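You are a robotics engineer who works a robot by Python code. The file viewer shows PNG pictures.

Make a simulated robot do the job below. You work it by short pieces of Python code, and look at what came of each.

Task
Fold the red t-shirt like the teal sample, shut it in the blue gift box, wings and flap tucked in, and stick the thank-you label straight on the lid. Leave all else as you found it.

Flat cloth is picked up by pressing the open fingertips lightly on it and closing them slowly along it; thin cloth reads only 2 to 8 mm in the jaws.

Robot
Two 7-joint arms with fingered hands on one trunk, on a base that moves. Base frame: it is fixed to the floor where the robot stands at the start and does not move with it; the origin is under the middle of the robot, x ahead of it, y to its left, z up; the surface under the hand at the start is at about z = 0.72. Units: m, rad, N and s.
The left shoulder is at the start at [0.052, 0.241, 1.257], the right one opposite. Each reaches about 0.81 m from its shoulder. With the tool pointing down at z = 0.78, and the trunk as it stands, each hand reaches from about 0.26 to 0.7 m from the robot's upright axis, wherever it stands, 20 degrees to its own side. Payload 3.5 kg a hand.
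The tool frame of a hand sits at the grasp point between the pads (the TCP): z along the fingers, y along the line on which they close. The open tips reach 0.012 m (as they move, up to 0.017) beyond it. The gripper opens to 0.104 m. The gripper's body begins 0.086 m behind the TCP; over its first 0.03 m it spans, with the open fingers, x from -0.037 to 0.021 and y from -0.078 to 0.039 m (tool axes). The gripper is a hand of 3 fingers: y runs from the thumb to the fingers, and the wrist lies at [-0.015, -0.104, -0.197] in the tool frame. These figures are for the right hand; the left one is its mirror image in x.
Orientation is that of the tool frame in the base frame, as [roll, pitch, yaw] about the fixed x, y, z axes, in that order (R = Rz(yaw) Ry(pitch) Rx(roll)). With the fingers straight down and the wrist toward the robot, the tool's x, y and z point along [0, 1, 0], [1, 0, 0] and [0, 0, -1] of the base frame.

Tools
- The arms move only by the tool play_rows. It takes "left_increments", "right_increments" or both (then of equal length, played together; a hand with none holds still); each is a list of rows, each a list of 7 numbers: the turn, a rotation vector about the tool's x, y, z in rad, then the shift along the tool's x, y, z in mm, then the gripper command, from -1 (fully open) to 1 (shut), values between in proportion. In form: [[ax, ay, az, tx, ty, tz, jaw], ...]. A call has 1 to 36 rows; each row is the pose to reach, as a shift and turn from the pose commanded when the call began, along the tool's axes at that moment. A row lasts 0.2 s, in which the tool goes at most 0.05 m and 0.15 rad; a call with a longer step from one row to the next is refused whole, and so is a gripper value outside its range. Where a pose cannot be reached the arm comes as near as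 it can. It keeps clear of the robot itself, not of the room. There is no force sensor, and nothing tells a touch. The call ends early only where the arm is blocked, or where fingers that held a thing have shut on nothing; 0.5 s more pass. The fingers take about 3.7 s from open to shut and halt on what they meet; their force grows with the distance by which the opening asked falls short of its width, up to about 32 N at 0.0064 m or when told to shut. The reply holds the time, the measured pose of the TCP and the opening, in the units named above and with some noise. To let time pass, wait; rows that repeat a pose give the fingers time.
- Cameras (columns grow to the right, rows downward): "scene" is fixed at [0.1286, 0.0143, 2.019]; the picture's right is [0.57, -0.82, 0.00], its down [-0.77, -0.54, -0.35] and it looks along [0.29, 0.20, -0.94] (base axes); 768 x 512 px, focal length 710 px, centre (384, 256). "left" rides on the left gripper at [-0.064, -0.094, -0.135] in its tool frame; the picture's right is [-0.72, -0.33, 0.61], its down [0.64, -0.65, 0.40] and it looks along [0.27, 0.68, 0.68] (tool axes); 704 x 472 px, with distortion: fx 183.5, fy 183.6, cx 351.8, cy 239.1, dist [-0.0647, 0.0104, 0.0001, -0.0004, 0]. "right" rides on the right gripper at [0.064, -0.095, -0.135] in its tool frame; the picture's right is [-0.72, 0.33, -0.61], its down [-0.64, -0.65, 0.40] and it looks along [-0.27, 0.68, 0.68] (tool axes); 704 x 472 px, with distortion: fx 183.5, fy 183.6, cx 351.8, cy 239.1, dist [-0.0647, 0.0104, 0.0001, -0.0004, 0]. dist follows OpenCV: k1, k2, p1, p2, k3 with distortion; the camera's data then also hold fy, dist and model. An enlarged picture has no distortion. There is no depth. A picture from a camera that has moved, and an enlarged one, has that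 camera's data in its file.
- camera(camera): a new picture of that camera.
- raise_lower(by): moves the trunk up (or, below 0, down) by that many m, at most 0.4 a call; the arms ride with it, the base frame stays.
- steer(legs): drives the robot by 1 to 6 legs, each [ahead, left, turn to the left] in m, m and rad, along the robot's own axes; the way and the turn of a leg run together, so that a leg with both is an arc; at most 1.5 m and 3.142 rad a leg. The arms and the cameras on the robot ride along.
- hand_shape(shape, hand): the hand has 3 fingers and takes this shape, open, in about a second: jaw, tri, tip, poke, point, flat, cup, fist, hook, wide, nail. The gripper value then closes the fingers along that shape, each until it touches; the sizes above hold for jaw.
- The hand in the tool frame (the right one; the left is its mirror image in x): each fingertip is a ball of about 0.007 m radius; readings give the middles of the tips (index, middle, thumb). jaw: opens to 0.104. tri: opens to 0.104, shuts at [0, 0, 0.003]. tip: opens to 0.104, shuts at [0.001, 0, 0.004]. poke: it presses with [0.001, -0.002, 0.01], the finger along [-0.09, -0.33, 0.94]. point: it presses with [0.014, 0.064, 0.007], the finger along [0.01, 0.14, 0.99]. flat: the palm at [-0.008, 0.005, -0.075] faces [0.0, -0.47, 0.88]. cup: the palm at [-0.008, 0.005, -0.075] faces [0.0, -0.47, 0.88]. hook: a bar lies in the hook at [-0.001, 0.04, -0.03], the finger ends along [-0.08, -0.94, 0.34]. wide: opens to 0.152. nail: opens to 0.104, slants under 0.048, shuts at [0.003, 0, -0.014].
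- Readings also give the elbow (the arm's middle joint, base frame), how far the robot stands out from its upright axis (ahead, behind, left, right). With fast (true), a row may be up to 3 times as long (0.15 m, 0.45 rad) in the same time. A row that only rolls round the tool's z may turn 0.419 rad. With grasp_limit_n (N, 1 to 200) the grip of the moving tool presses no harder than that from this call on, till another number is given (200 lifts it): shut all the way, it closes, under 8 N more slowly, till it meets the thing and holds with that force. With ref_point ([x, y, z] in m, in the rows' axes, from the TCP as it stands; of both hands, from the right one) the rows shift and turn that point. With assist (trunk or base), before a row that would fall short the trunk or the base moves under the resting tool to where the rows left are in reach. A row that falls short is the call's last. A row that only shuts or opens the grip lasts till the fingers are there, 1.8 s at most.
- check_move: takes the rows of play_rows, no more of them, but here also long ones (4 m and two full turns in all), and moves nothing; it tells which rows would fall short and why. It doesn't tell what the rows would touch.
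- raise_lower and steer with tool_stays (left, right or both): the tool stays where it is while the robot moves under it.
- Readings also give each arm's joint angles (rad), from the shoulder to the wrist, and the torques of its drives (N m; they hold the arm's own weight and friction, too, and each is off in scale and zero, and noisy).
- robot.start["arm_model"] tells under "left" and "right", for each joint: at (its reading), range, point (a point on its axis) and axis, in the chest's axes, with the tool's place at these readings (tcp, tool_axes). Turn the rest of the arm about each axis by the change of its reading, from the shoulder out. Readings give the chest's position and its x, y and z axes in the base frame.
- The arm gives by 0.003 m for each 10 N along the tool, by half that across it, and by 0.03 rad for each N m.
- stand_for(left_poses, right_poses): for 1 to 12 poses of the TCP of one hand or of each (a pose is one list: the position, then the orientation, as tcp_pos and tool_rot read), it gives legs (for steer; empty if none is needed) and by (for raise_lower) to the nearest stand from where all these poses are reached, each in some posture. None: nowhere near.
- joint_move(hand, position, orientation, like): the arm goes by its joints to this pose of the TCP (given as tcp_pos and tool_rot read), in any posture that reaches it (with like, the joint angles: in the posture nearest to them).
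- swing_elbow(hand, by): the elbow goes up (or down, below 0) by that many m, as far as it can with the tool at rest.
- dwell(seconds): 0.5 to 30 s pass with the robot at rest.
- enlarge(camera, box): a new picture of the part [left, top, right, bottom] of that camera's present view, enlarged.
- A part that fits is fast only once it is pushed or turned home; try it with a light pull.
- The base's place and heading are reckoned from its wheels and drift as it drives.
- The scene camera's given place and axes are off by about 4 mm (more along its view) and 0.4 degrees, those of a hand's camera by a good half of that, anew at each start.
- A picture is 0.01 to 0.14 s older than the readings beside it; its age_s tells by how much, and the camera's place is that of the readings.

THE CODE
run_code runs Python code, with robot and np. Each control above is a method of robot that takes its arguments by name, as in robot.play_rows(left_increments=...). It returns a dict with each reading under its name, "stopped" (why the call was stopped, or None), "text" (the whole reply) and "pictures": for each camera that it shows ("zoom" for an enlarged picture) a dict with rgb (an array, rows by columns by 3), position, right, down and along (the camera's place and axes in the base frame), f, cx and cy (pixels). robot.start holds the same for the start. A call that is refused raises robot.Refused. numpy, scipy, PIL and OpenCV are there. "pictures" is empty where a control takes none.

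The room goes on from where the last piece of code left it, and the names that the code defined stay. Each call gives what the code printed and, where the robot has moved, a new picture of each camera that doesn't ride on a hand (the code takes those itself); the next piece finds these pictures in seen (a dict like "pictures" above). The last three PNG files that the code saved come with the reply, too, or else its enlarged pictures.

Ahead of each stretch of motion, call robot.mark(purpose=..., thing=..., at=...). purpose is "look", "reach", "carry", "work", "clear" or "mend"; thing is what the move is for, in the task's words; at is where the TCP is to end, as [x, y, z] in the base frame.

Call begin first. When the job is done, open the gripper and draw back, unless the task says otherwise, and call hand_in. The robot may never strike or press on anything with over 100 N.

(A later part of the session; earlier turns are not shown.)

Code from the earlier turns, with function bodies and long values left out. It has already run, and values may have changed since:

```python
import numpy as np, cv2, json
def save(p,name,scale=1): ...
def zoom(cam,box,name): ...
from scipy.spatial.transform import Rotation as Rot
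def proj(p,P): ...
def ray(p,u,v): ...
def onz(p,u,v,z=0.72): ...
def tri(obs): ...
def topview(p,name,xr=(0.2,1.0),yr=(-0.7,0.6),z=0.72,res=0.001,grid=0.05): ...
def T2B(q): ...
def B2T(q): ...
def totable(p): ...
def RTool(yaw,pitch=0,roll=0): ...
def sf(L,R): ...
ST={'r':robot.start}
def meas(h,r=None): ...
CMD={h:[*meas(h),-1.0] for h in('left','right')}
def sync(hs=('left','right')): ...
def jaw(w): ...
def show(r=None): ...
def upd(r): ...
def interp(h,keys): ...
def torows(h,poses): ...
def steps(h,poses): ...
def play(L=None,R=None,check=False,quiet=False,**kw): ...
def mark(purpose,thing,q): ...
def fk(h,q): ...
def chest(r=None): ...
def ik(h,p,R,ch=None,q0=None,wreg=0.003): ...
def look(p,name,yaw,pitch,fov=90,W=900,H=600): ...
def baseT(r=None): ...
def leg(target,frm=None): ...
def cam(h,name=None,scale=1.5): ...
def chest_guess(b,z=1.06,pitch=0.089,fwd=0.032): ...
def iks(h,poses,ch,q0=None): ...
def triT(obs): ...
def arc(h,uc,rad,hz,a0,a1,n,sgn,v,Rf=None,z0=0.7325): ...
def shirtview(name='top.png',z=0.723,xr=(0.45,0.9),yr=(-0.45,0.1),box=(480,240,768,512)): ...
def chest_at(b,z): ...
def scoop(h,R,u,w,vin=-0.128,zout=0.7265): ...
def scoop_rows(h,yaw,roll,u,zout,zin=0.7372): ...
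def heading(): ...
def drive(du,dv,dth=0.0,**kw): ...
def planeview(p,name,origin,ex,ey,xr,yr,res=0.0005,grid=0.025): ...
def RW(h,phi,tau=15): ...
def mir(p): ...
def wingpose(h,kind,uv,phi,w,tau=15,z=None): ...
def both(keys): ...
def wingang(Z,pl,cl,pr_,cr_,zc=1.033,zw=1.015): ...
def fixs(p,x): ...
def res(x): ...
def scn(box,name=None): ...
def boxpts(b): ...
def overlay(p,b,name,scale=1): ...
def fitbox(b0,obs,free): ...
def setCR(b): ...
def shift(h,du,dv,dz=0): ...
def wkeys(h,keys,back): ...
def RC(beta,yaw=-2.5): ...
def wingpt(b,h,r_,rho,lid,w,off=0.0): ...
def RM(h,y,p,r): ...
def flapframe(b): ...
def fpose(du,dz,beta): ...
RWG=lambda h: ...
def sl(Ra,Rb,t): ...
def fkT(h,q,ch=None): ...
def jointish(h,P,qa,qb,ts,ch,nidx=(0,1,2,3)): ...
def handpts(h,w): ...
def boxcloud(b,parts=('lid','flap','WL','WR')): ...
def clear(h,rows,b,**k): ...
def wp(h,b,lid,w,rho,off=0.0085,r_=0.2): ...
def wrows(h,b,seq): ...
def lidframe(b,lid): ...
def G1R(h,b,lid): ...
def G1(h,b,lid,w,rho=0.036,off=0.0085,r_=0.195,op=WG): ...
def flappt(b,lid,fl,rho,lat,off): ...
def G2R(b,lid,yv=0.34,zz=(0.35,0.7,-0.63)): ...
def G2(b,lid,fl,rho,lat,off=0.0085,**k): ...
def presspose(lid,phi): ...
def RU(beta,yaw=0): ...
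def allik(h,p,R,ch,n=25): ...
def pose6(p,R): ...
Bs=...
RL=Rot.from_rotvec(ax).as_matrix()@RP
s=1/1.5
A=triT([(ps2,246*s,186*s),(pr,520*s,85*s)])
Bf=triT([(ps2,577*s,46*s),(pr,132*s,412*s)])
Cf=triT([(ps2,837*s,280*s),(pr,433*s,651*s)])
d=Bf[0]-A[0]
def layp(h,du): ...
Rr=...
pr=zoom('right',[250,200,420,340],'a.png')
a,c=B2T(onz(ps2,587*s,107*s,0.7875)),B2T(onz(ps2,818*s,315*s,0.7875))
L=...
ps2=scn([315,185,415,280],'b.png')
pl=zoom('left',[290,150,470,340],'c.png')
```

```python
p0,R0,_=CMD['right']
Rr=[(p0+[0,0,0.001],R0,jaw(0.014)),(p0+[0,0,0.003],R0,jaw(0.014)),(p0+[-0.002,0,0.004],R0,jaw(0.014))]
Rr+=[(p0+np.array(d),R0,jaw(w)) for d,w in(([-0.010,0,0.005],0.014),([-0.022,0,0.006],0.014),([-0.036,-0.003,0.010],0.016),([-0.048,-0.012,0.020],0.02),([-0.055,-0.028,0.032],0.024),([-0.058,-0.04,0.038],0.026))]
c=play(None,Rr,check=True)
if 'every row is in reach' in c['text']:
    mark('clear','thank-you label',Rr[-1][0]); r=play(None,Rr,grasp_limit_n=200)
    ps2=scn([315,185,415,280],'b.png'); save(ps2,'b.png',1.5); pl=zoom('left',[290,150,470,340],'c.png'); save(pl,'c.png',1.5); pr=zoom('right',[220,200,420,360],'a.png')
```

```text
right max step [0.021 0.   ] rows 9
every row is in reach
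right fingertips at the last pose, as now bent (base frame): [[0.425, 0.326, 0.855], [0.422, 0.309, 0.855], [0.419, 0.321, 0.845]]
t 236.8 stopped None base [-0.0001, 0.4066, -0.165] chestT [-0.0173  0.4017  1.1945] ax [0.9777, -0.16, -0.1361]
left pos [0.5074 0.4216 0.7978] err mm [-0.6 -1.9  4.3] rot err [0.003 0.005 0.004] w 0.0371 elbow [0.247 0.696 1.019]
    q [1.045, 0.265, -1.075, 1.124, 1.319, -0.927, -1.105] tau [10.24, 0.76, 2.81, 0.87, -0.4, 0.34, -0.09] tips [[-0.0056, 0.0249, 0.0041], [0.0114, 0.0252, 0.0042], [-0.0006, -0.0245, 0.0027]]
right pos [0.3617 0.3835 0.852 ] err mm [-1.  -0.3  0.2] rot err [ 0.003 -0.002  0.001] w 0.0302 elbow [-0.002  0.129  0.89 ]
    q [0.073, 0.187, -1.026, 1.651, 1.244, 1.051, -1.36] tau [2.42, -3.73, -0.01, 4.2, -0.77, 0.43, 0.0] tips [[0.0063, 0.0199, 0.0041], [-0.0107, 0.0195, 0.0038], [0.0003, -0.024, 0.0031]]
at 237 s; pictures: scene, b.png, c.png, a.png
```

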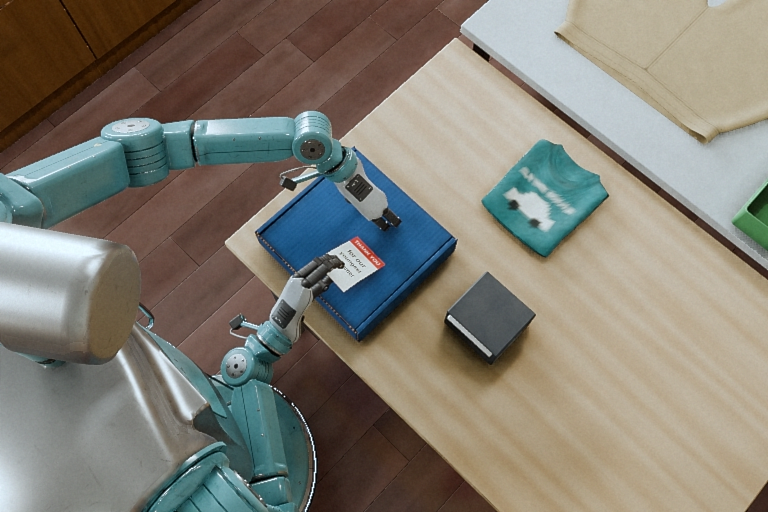

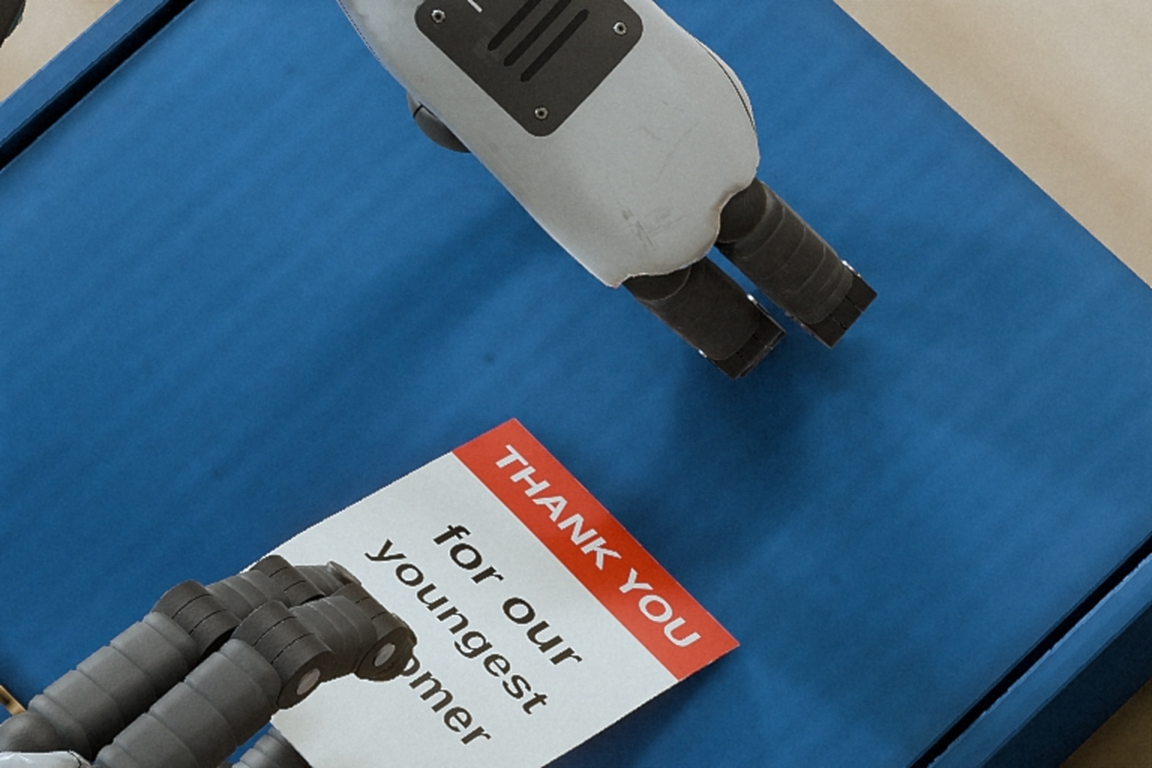

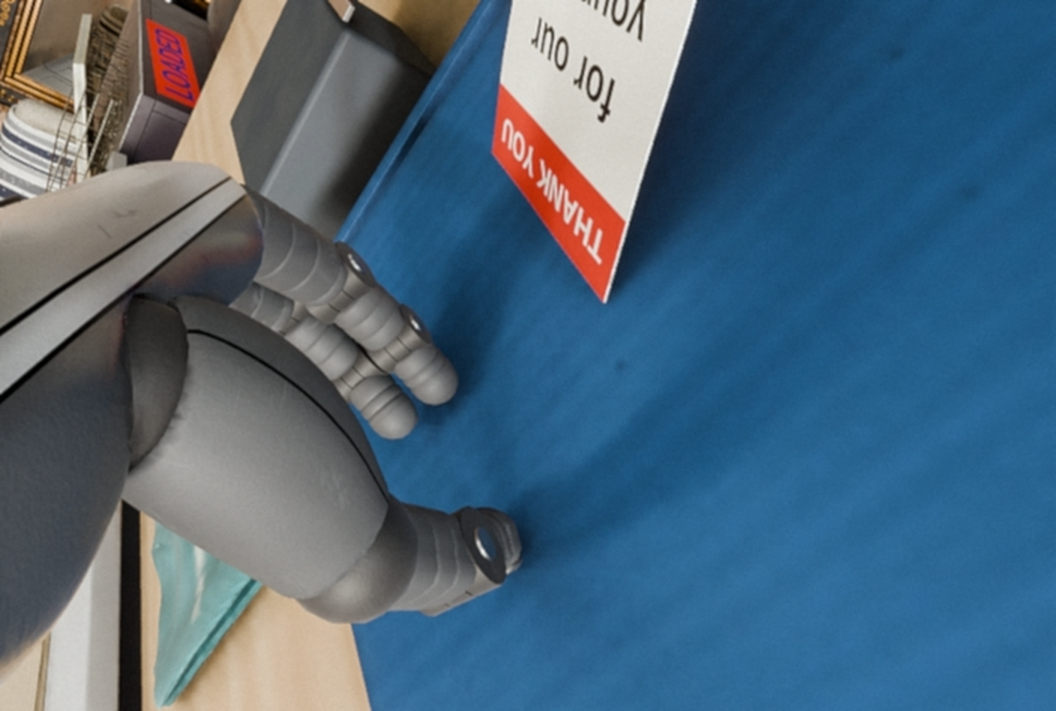

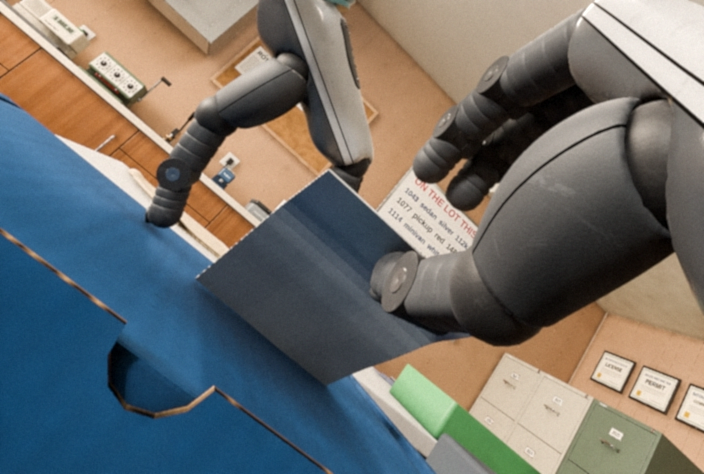

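```python
ps2=scn([310,220,410,305],'a.png'); save(ps2,'a.png',1.5); pr=zoom('right',[260,230,410,340],'b.png'); save(pr,'b.png',1.5); pl=zoom('left',[340,50,480,240],'c.png'); save(pl,'c.png',2)
ps=scn([240,130,540,380]); print(ST['r']['text'][-1500:])
```

```text
clock: 236.8
left_tcp_pos: [0.5683, 0.335, 0.7978]
left_tool_rot: [3.109, -0.267, -0.155]
left_gripper_width: 0.0371
left_shape: jaw
left_fingertips: [[-0.0056, 0.0249, 0.0041], [0.0114, 0.0252, 0.0042], [-0.0006, -0.0245, 0.0027]]
left_joint angles: [1.045, 0.265, -1.075, 1.124, 1.319, -0.927, -1.105]
left_joint torques: [10.24, 0.76, 2.81, 0.87, -0.4, 0.34, -0.09]
left_elbow: [0.355, 0.648, 1.019]
right_tcp_pos: [0.4184, 0.3207, 0.852]
right_tool_rot: [1.958, 0.075, 1.427]
right_gripper_width: 0.0302
right_shape: jaw
right_fingertips: [[0.0063, 0.0199, 0.0041], [-0.0107, 0.0195, 0.0038], [0.0003, -0.024, 0.0031]]
right_joint angles: [0.073, 0.187, -1.026, 1.651, 1.244, 1.051, -1.36]
right_joint torques: [2.42, -3.73, -0.01, 4.2, -0.77, 0.43, 0.0]
right_elbow: [0.019, 0.128, 0.89]
right joints allow a turn about the tool's z of: [0.524, -0.873]
trunk travel left (down, up): [-0.289, 0.465]
robot x, y, heading: [-0.0001, 0.4066, -0.165]
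stands out: [0.6, 0.24, 0.37, 0.34]
chest position: [0.0471, 0.3993, 1.1945]
chest axes: [[0.9777, -0.16, -0.1361], [0.1615, 0.9869, 0.0001], [0.1343, -0.0221, 0.9907]]
at 237 s; pictures: a.png, b.png, c.png
```

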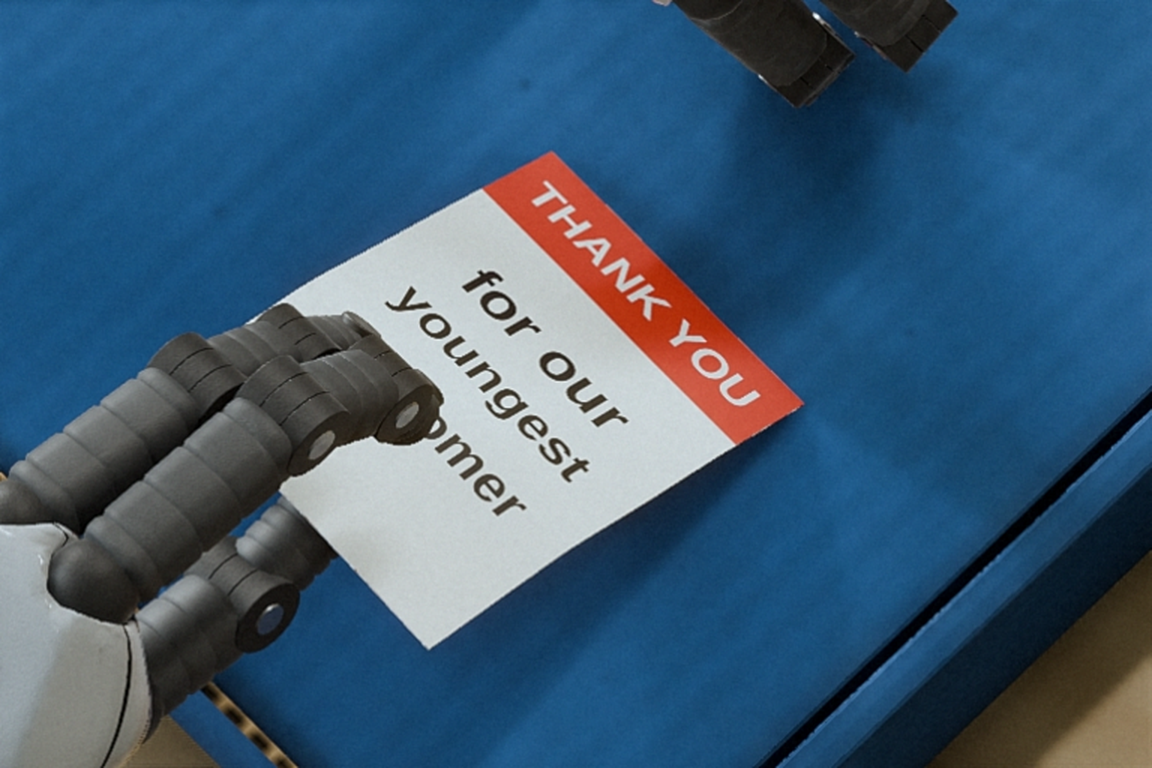

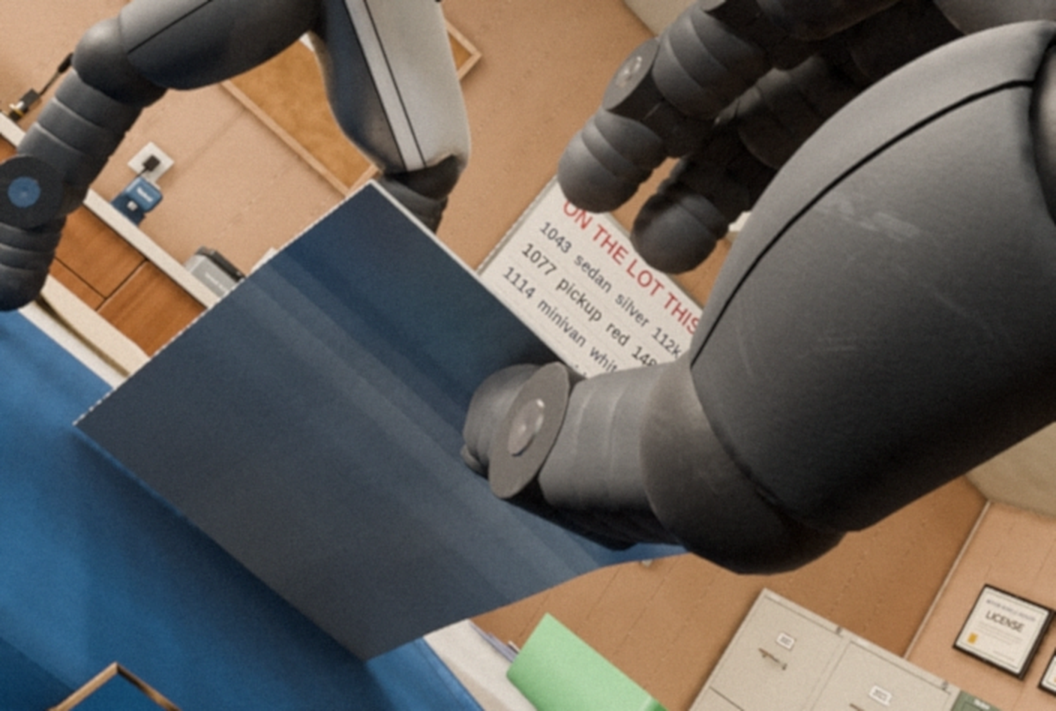

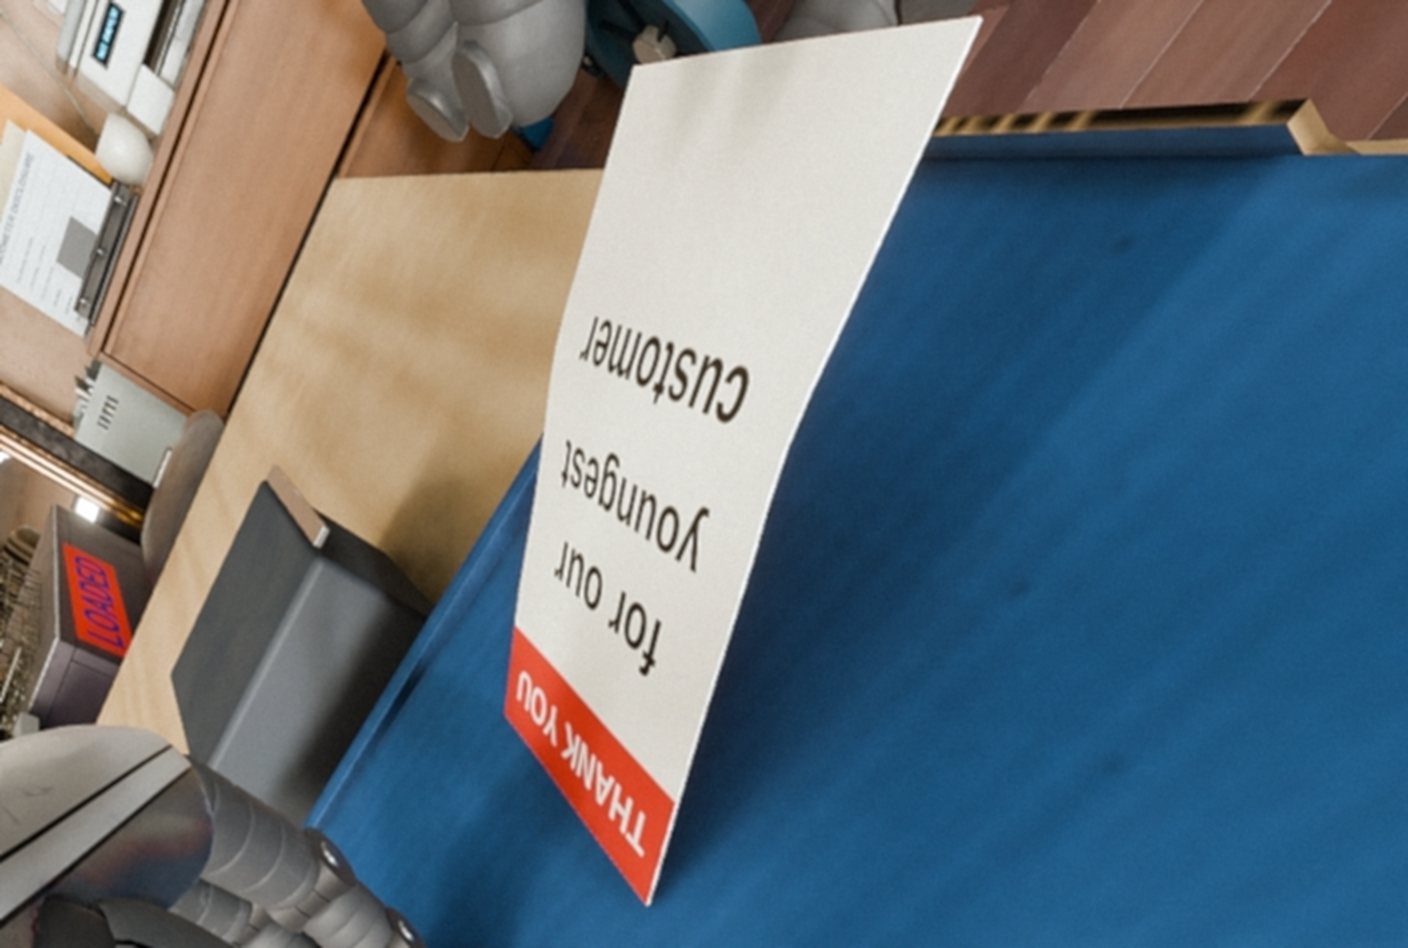

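```python
s=1/1.5
A=triT([(pl,982/2,17/2),(pr,372*s,179*s)]); Af=triT([(pl,634/2,66/2),(ps2,430*s,650*s)])
Bf=triT([(ps2,552*s,151*s),(pr,73*s,424*s),(pl,650/2,906/2)]); Cf=triT([(ps2,804*s,404*s),(pr,365*s,661*s),(pl,505/2,714/2)])
for nm,x in(('frontL',A),('frontR',Af),('farL',Bf),('farR',Cf)): print(nm,x)
for nm,d in(('far',Bf[0]-Cf[0]),('front',A[0]-Af[0])): print(nm,np.linalg.norm(d),'yaw',np.degrees(np.arctan2(-d[0],d[1])),'roll',np.degrees(np.arctan2(d[2],d[1])))
for d in(Bf[0]-A[0],Cf[0]-Af[0]): print('side',np.linalg.norm(d),'droop',np.degrees(np.arctan2(-d[2],d[0])),'yaw',np.degrees(np.arctan2(d[1],d[0])))
pm,Rm=meas('right')[:2]; print('thumb',pm+Rm@[0.0003,-0.024,0.0031])
save(ps,'a.png',2)
```

```text
frontL (array([0.3502, 0.4203, 0.839 ]), [[3.1, 5.6], [5.9, -2.1]])
frontR (array([0.3479, 0.3439, 0.8388]), [[-1.9, 2.4], [-2.3, 1.2]])
farL (array([0.4519, 0.4173, 0.7845]), [[-2.3, 2.4], [2.9, 0.2], [-0.6, 3.1]])
farR (array([0.4491, 0.3411, 0.784 ]), [[-1.7, 1.1], [4.7, -0.8], [0.9, 2.8]])
far 0.0762065915581063 yaw -2.116774443959446 roll 0.37063792479391144
front 0.07652321878473915 yaw -1.7353948834092572 roll 0.11755207284711523
side 0.11539397808027134 droop 28.168006413405653 yaw -1.7378140508615518
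side 0.11510685546460792 droop 28.43224989654238 yaw -1.5568526281927615
thumb [0.3556 0.3819 0.8286]
at 237 s; pictures: a.png
```

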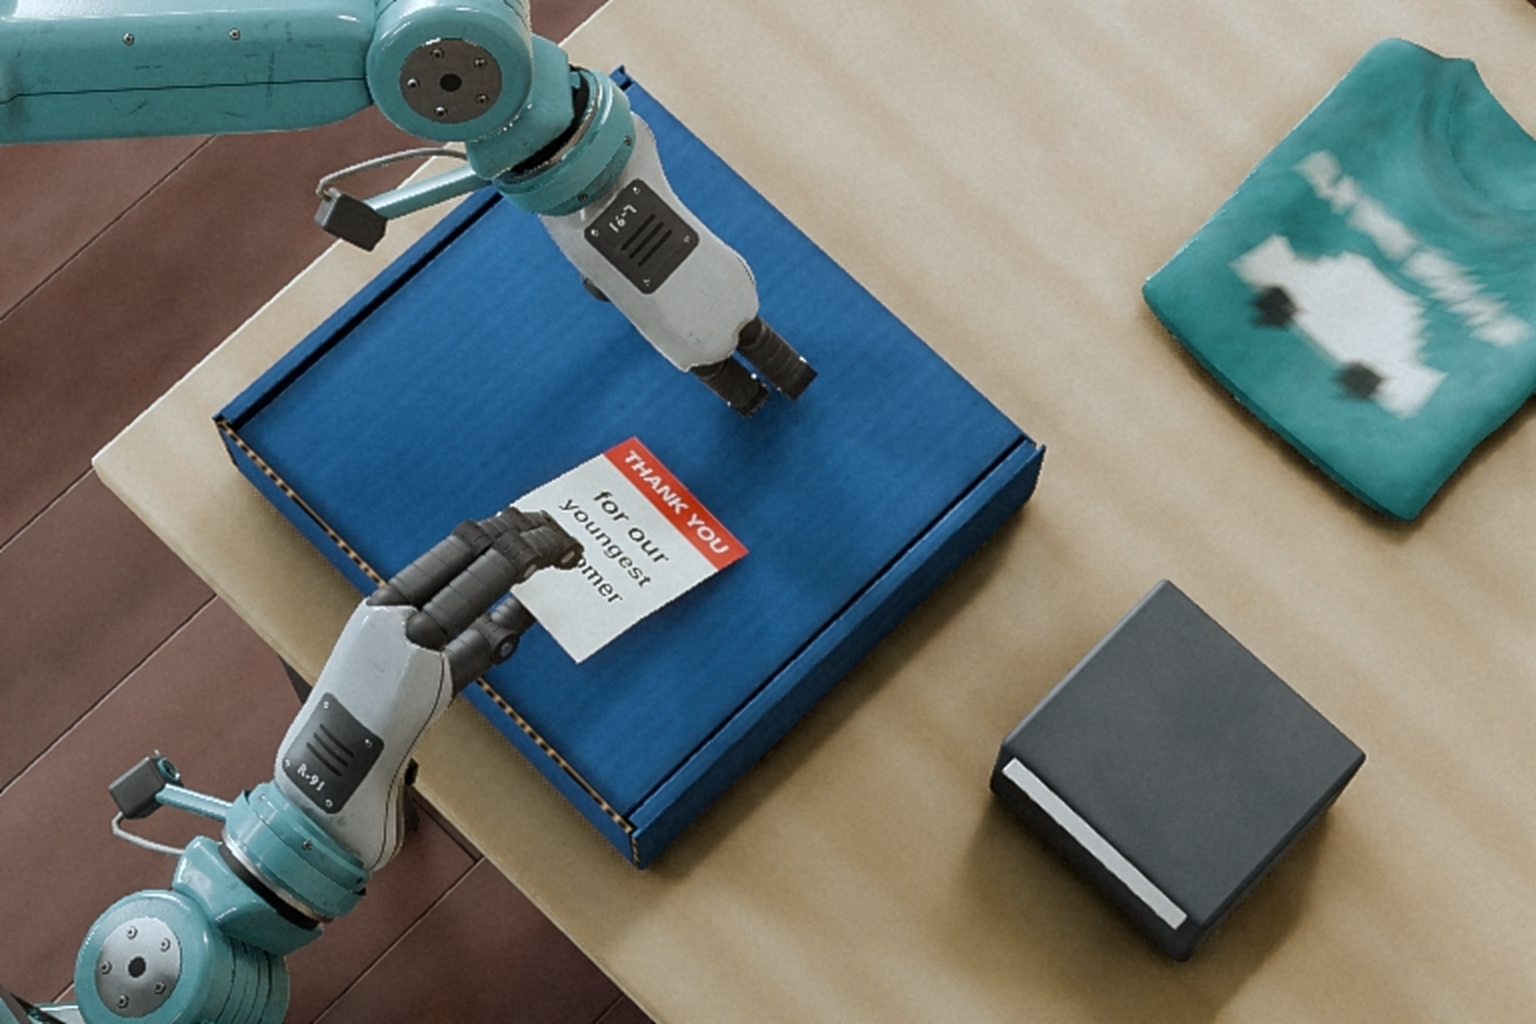

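```python
Bs2=fitbox(Bs,[(ps,'FLt',(107,209)),(ps,'FRt',(317.5,416.5)),(ps,'BRt',(522.5,223.5)),(ps,'BLt',(311,33)),(ps,'FRb',(319.5,435))],[0,1,2])
Rz=Rot.from_euler('z',np.radians(Bs2[2]-0.1)).as_matrix(); LC=np.array([Bs2[0],Bs2[1]-0.001,0.7855])+Rz@[-0.1285,0,0]; print('lid centre',LC)
TT=np.array([0.0003,-0.024,0.0031]); p0,R0,j0=CMD['right']
RL2=Rot.from_euler('z',np.radians(Bs2[2]-0.1+1.8)).as_matrix()@R0
def thumbpose(du,dz,dbeta=0,dv=0.0):
    """thumb ball at du from the label's far edge, dz over the lid"""
    R=Rot.from_rotvec(Rz@[0,np.radians(dbeta),0]).as_matrix()@RL2
    return LC+Rz@[0.057+du,dv,0]+[0,0,dz]-R@TT,R
pH,RH=thumbpose(-0.089,0.066); print(pH,p0)
Rr=interp('right',[(3,p0+[0.003,0.002,0.024],None,None),(10,pH,RH,None)])
pl0=CMD['left'][0]
L=interp('left',[(3,pl0+[0.002,0.004,0.03],None,None),(8,[0.515,0.50,0.845],None,None)])
c=play(L,Rr,check=True)
if 'every row is in reach' in c['text']:
    mark('mend','thank-you label',pH); r=play(L,Rr)
    pr=zoom('right',[260,230,410,340],'a.png'); save(pr,'a.png',1.5); ps2=scn([315,190,415,285],'b.png'); save(ps2,'b.png',1.5); pl=zoom('left',[300,110,440,290],'c.png'); save(pl,'c.png',2)
```

```text
box [ 0.5815  0.4194 -0.9125  0.     86.     86.     90.    ] res mm [-1.1 -1.3  0.2  1.9  0.5 -0.6 -0.1 -1.6  0.4  1.3]
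lid centre [0.453  0.4206 0.7855]
[0.4271 0.4229 0.8749] [0.3627 0.3838 0.8518]
left max step [0.022 0.   ] rows 10
right max step [0.016 0.002] rows 10
every row is in reach
left fingertips at the last pose, as now bent (base frame): [[0.58, 0.388, 0.841], [0.596, 0.385, 0.845], [0.593, 0.436, 0.842]]
right fingertips at the last pose, as now bent (base frame): [[0.501, 0.355, 0.892], [0.499, 0.338, 0.893], [0.483, 0.348, 0.852]]
t 239.3 stopped None base [-0.0001, 0.4066, -0.165] chestT [-0.0167  0.4018  1.1942] ax [0.9776, -0.16, -0.1369]
left pos [0.5147 0.5    0.8458] err mm [-0.3  0.   0.8] rot err [0.    0.001 0.006] w 0.0374 elbow [0.238 0.755 1.037]
    q [1.068, 0.463, -0.984, 1.276, 1.419, -1.059, -1.145] tau [13.2, 0.29, 4.59, 2.63, 0.35, 0.47, 0.08] tips [[-0.0056, 0.0249, 0.0041], [0.0114, 0.0252, 0.0042], [0.0001, -0.0261, 0.0031]]
right pos [0.4273 0.4227 0.8753] err mm [ 0.2 -0.2  0.4] rot err [ 0.002 -0.001  0.   ] w 0.0258 elbow [0.046 0.172 0.892]
    q [0.229, 0.044, -0.976, 1.522, 1.325, 0.951, -1.415] tau [4.7, -4.93, 0.63, 4.96, -0.58, 0.23, -0.05] tips [[0.0063, 0.0199, 0.0041], [-0.0107, 0.0195, 0.0038], [0.0006, -0.0234, 0.0039]]
at 240 s; pictures: scene, a.png, b.png, c.png
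```

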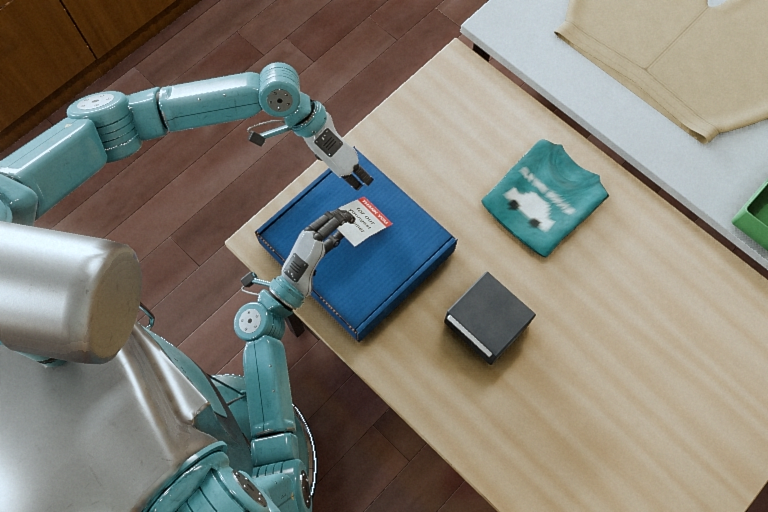

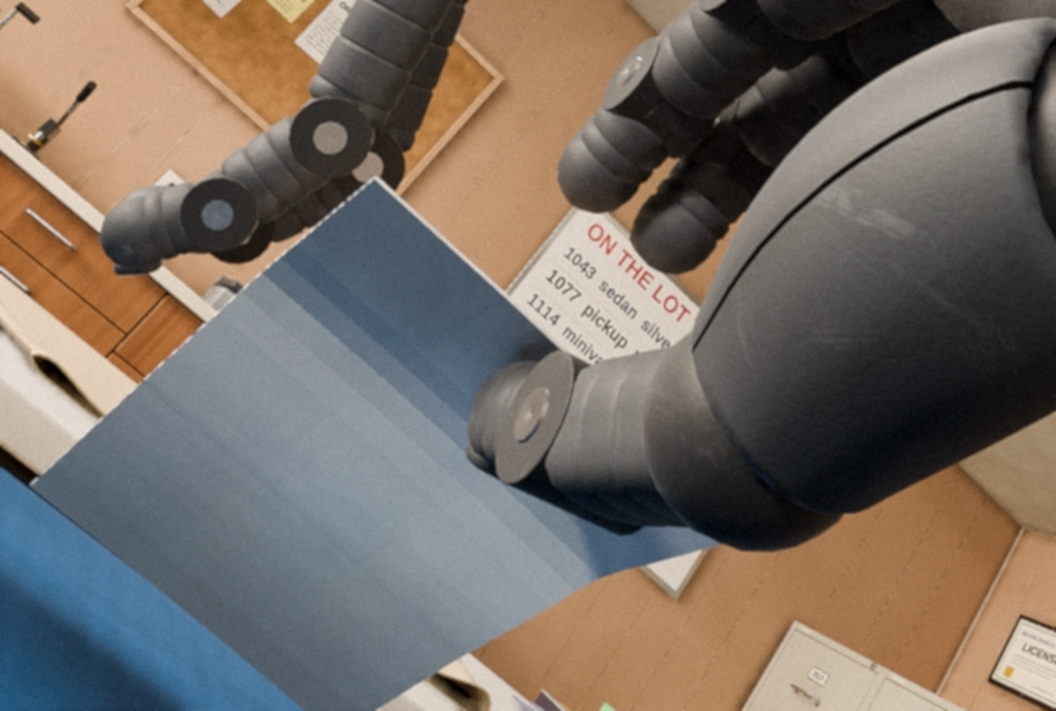

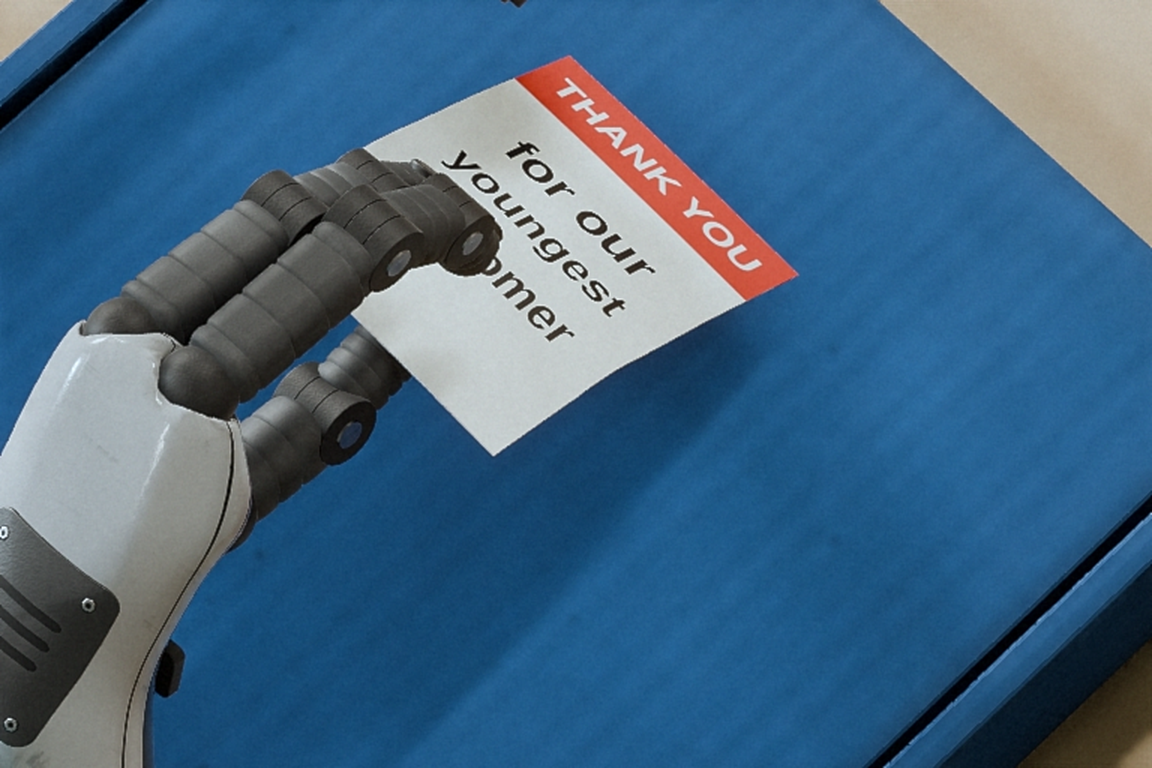

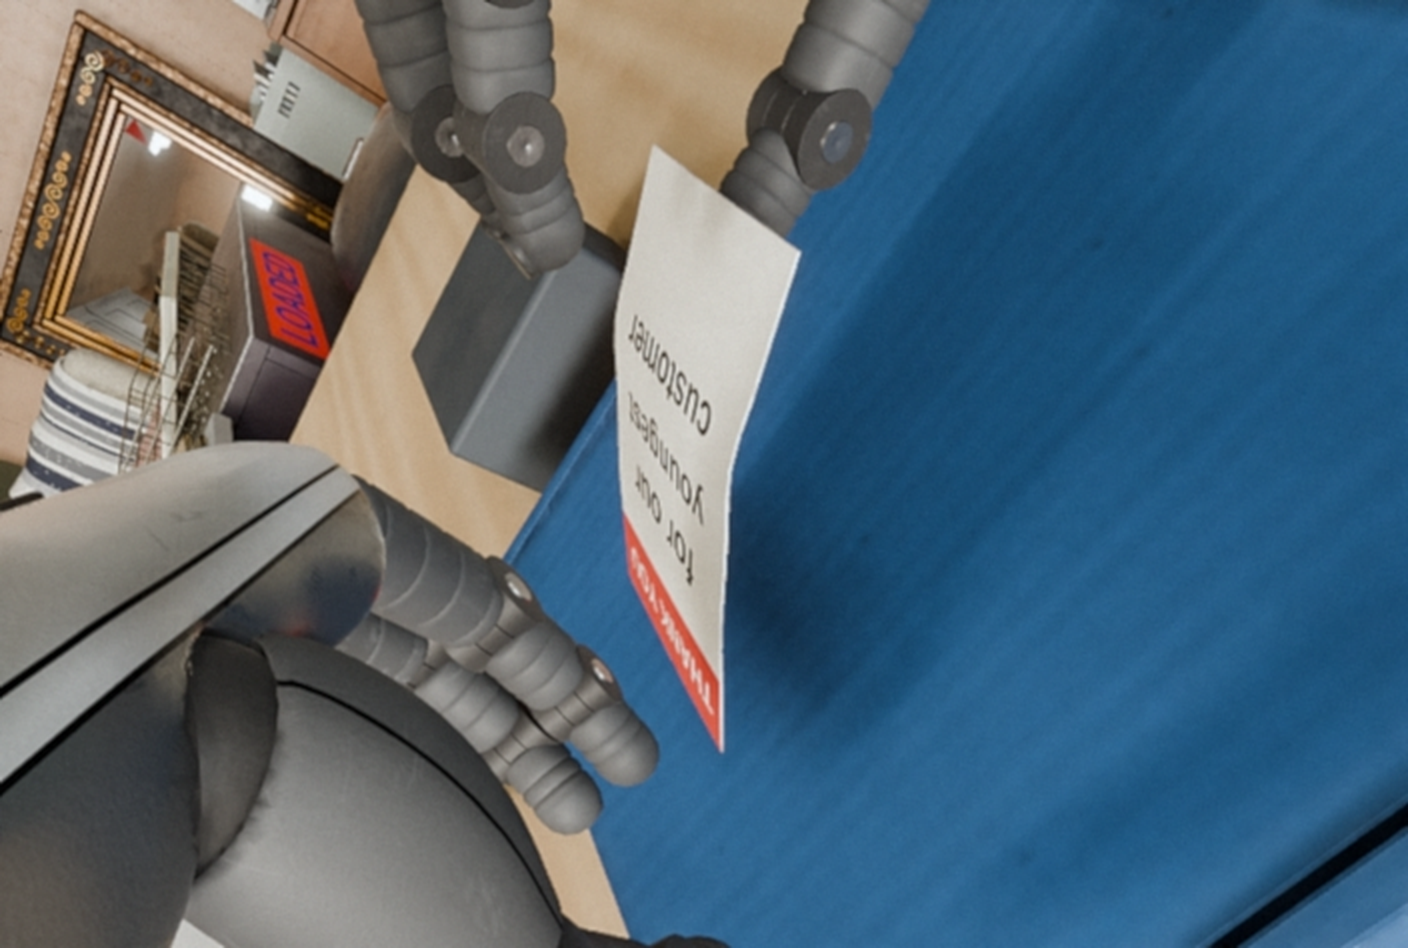

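```python
A=triT([(pl,801/2,251/2),(pr,379*s,177*s)]); Af=triT([(pl,654/2,145/2),(ps2,494*s,456*s)])
Bf=triT([(ps2,570*s,56*s),(pr,31*s,484*s),(pl,723/2,753/2)]); Cf=triT([(ps2,799*s,274*s),(pl,629/2,572/2)])
for nm,x in(('frontL',A),('frontR',Af),('farL',Bf),('farR',Cf)): print(nm,x)
Cf2=B2T(onz(ps2,799*s,274*s,Bf[0][2])); Bf2=B2T(onz(ps2,570*s,56*s,Bf[0][2]))
for nm,d in(('far',Bf[0]-Cf[0]),('far scene',Bf2-Cf2),('front',A[0]-Af[0])): print(nm,np.linalg.norm(d),'yaw',np.degrees(np.arctan2(-d[0],d[1])),'roll',np.degrees(np.arctan2(d[2],d[1])))
for d in(Bf[0]-A[0],Cf[0]-Af[0]): print('side',np.linalg.norm(d),'droop',np.degrees(np.arctan2(-d[2],d[0])),'yaw',np.degrees(np.arctan2(d[1],d[0])))
pm,Rm=meas('right')[:2]; print('thumb',pm+Rm@[0.0006,-0.0234,0.0039],'far mid',(Bf2+Cf2)/2,'target',LC+Rz@[0.057,0,0])
a,c=B2T(onz(ps2,878*s,0,0.786)),B2T(onz(ps2,1152*s,244*s,0.786)); print('box back edge',a,c,np.degrees(np.arctan2(-(a-c)[0],(a-c)[1])))
```

```text
frontL (array([0.4158, 0.4583, 0.8637]), [[3.4, 4.0], [8.3, -2.3]])
frontR (array([0.4154, 0.3829, 0.8636]), [[-0.9, 1.0], [-1.2, 1.2]])
farL (array([0.5149, 0.4578, 0.7988]), [[4.8, 8.0], [5.1, -11.4], [3.8, 3.4]])
farR (array([0.5114, 0.3826, 0.8032]), [[-1.0, 1.8], [-0.8, 0.8]])
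far 0.07538704846404815 yaw -2.669843797853259 roll -3.3899588150460915
far scene 0.07709498304212314 yaw -1.7523289945492284 roll -1.6509726793929442e-13
front 0.07546550548829344 yaw -0.3572102149030426 roll 0.07942370630777167
side 0.11839899933040436 droop 33.2409370450162 yaw -0.2898970458923604
side 0.1133818640523428 droop 32.1553377478841 yaw -0.12582762748558515
thumb [0.4222 0.4214 0.8522] far mid [0.5147 0.4226 0.7988] target [0.51   0.4196 0.7855]
box back edge [0.5817 0.4236 0.786 ] [0.5809 0.334  0.786 ] -0.49213477815486284
at 240 s; pictures: none, as the robot has not moved
```

```python
TT=np.array([0.0006,-0.0234,0.0039])
seq=[(-0.090,0.058,0),(-0.090,0.049,0),(-0.0955,0.04,1),(-0.1005,0.03,3),(-0.1028,0.021,6),(-0.1032,0.015,9),(-0.1032,0.0125,11),(-0.1032,0.012,12)]
Rr=[(*thumbpose(*x,dv=0.0005),j0) for x in seq]
RP5=Rot.from_euler('z',np.radians(-0.8)).as_matrix()@RTool(-90,1,6)
def lp(du,z): return LC*[1,1,0]+Rz@[0.057+du,0,0]+[0,0,z]
L=interp('left',[(4,[0.512,0.485,0.845],None,None),(8,lp(-0.019,0.825)+[0,0.01,0],RP5,None),(10,lp(-0.019,0.805),None,None),(12,lp(-0.019,0.797),None,None),(13,lp(-0.019,0.7945),None,None)])
c=play(L+[(lp(-0.047,0.81),RP5,L[-1][2]),(lp(-0.047,0.794),RP5,L[-1][2])],Rr,check=True)
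if 'every row is in reach' in c['text']:
    mark('work','press the thank-you label onto the lid',L[-1][0]); r=play(L,Rr)
    ps2=scn([315,190,415,285],'b.png'); save(ps2,'b.png',1.5); pl=zoom('left',[290,130,490,340],'c.png'); save(pl,'c.png',1.5); pr=zoom('right',[260,230,410,340],'a.png'); save(pr,'a.png',1.5)
```

```text
left max step [0.032 0.04 ] rows 15
right max step [0.011 0.052] rows 15
every row is in reach
left fingertips at the last pose, as now bent (base frame): [[0.515, 0.318, 0.79], [0.531, 0.315, 0.792], [0.529, 0.367, 0.791]]
right fingertips at the last pose, as now bent (base frame): [[0.494, 0.356, 0.833], [0.492, 0.339, 0.834], [0.469, 0.351, 0.799]]
t 243.1 stopped None base [-0.0001, 0.4066, -0.165] chestT [-0.0174  0.402   1.195 ] ax [0.9777, -0.1599, -0.1358]
left pos [0.4912 0.4198 0.7974] err mm [ 0.2 -0.1  2.9] rot err [-0.002  0.005 -0.002] w 0.0376 elbow [0.255 0.682 1.028]
    q [1.084, 0.215, -1.072, 1.016, 1.412, -1.056, -1.108] tau [11.55, -1.13, 2.6, 1.89, 0.02, 0.26, 0.01] tips [[-0.0056, 0.0249, 0.0041], [0.0114, 0.0252, 0.0042], [0.0001, -0.0261, 0.0031]]
right pos [0.416  0.4233 0.8192] err mm [-0.7  0.1  0.1] rot err [-0.002  0.002 -0.   ] w 0.0282 elbow [0.03  0.179 0.891]
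    q [0.169, 0.019, -0.934, 1.499, 1.485, 0.887, -1.503] tau [3.91, -4.97, -0.15, 4.58, -0.72, 0.26, 0.01] tips [[0.0063, 0.0199, 0.0041], [-0.0107, 0.0195, 0.0038], [-0.0007, -0.022, 0.0031]]
at 244 s; pictures: scene, b.png, c.png, a.png
```

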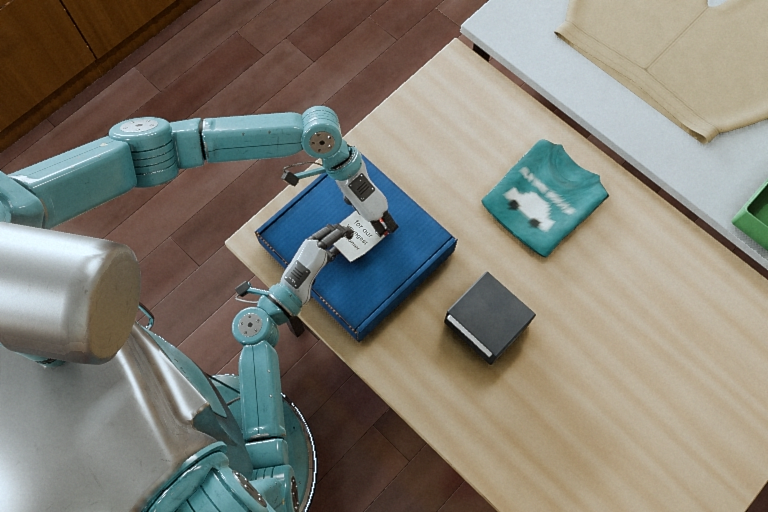

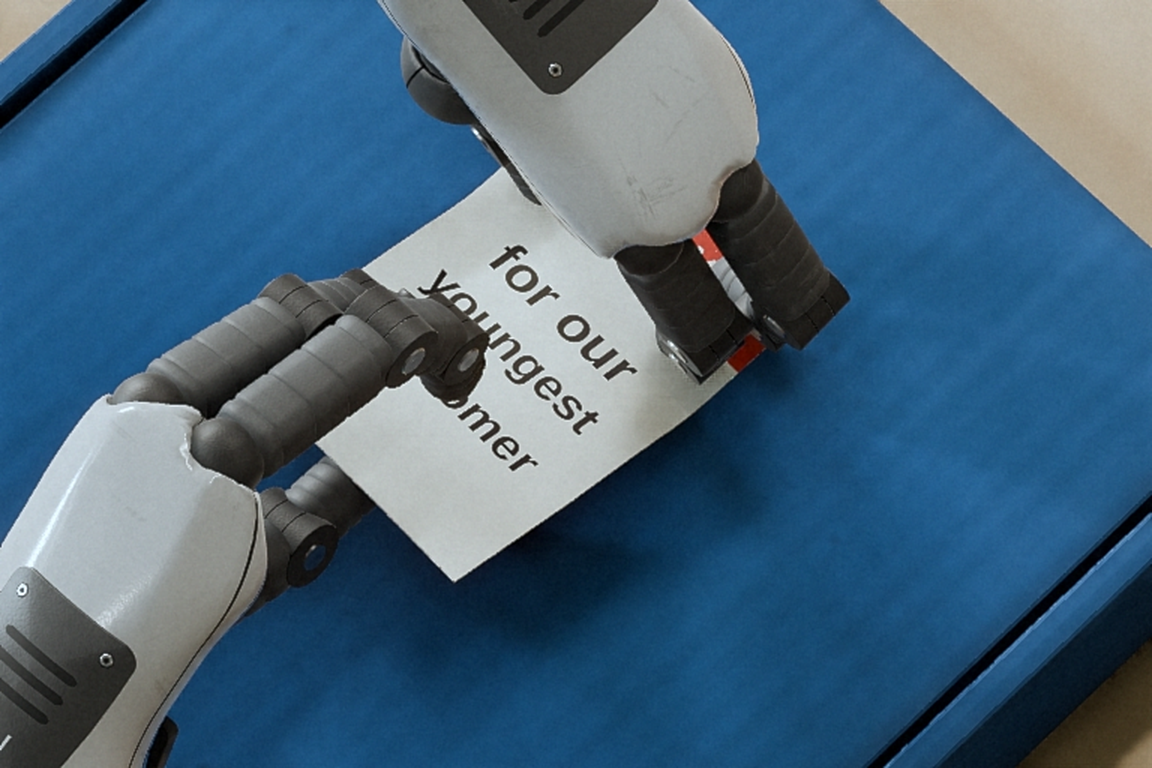

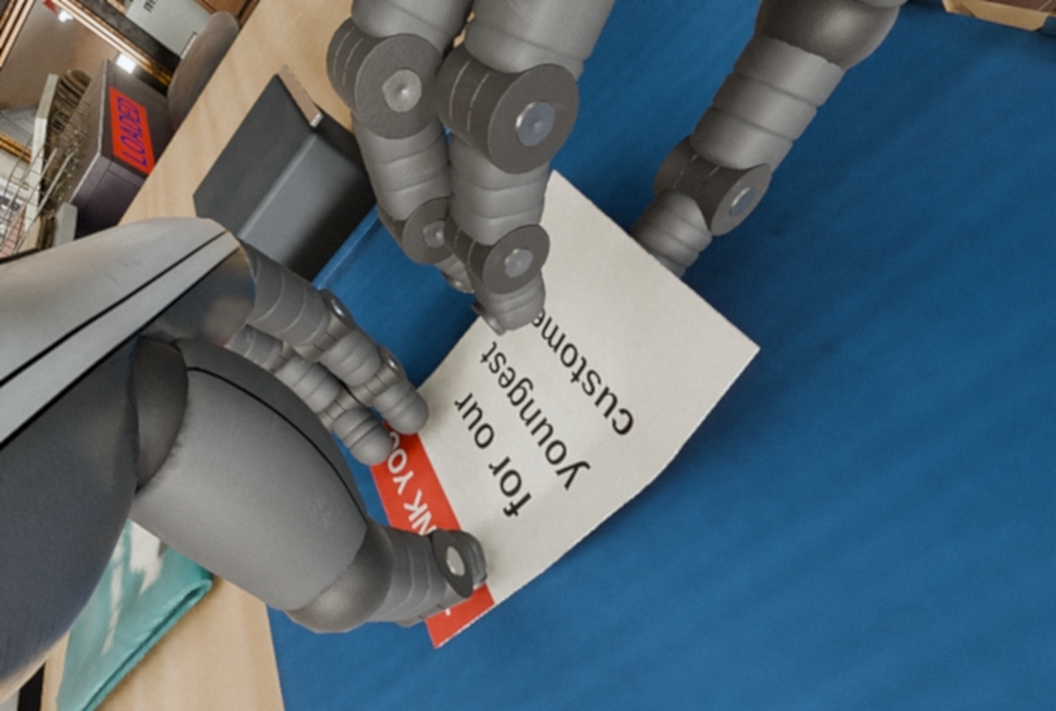

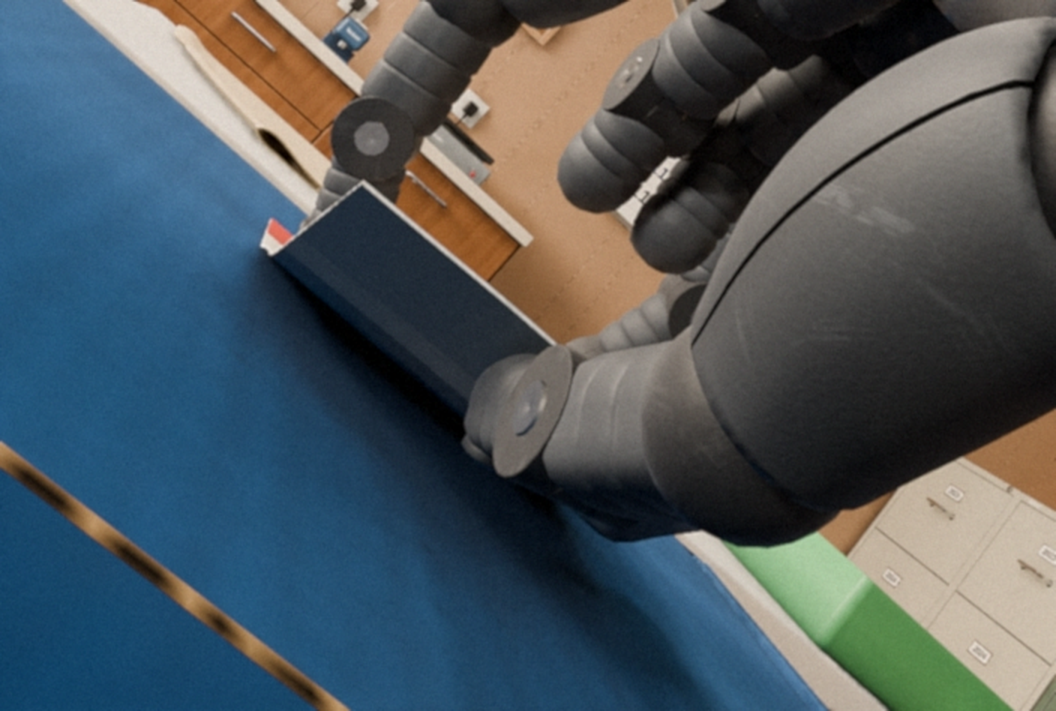

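```python
L=interp('left',[(1,lp(-0.019,0.7935),None,None),(2,lp(-0.019,0.7935),None,None),(4,lp(-0.024,0.807),None,None),(6,lp(-0.046,0.809),None,None),(8,lp(-0.049,0.798),None,None),(10,lp(-0.049,0.793),None,None)])
r=play(L,None)
ps2=scn([315,190,415,285],'b.png'); save(ps2,'b.png',1.5); pl=zoom('left',[290,130,490,340],'c.png'); save(pl,'c.png',1.5); pr=zoom('right',[260,230,410,340],'a.png'); save(pr,'a.png',1.5)
```

```text
t 245.9 stopped None base [-0.0001, 0.4066, -0.165] chestT [-0.0175  0.4019  1.1951] ax [0.9778, -0.16, -0.1357]
left pos [0.4606 0.4196 0.7968] err mm [-0.4 -0.9  3.8] rot err [ 0.     0.005 -0.002] w 0.0374 elbow [0.241 0.706 1.016]
    q [1.026, 0.297, -1.089, 1.223, 1.347, -1.044, -0.976] tau [9.72, -0.55, 2.17, 1.77, -0.24, 0.2, 0.01] tips [[-0.0056, 0.0249, 0.0041], [0.0114, 0.0252, 0.0042], [0.0001, -0.0261, 0.0031]]
right pos [0.416  0.4231 0.8196] err mm [-0.6 -0.1  0.5] rot err [-0.002  0.     0.001] w 0.0275 elbow [0.03  0.179 0.891]
    q [0.169, 0.019, -0.934, 1.501, 1.485, 0.887, -1.503] tau [3.31, -4.59, -0.01, 5.05, -0.57, 0.11, -0.08] tips [[0.0063, 0.0199, 0.0041], [-0.0107, 0.0195, 0.0038], [-0.0007, -0.022, 0.0031]]
at 246 s; pictures: scene, b.png, c.png, a.png
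```

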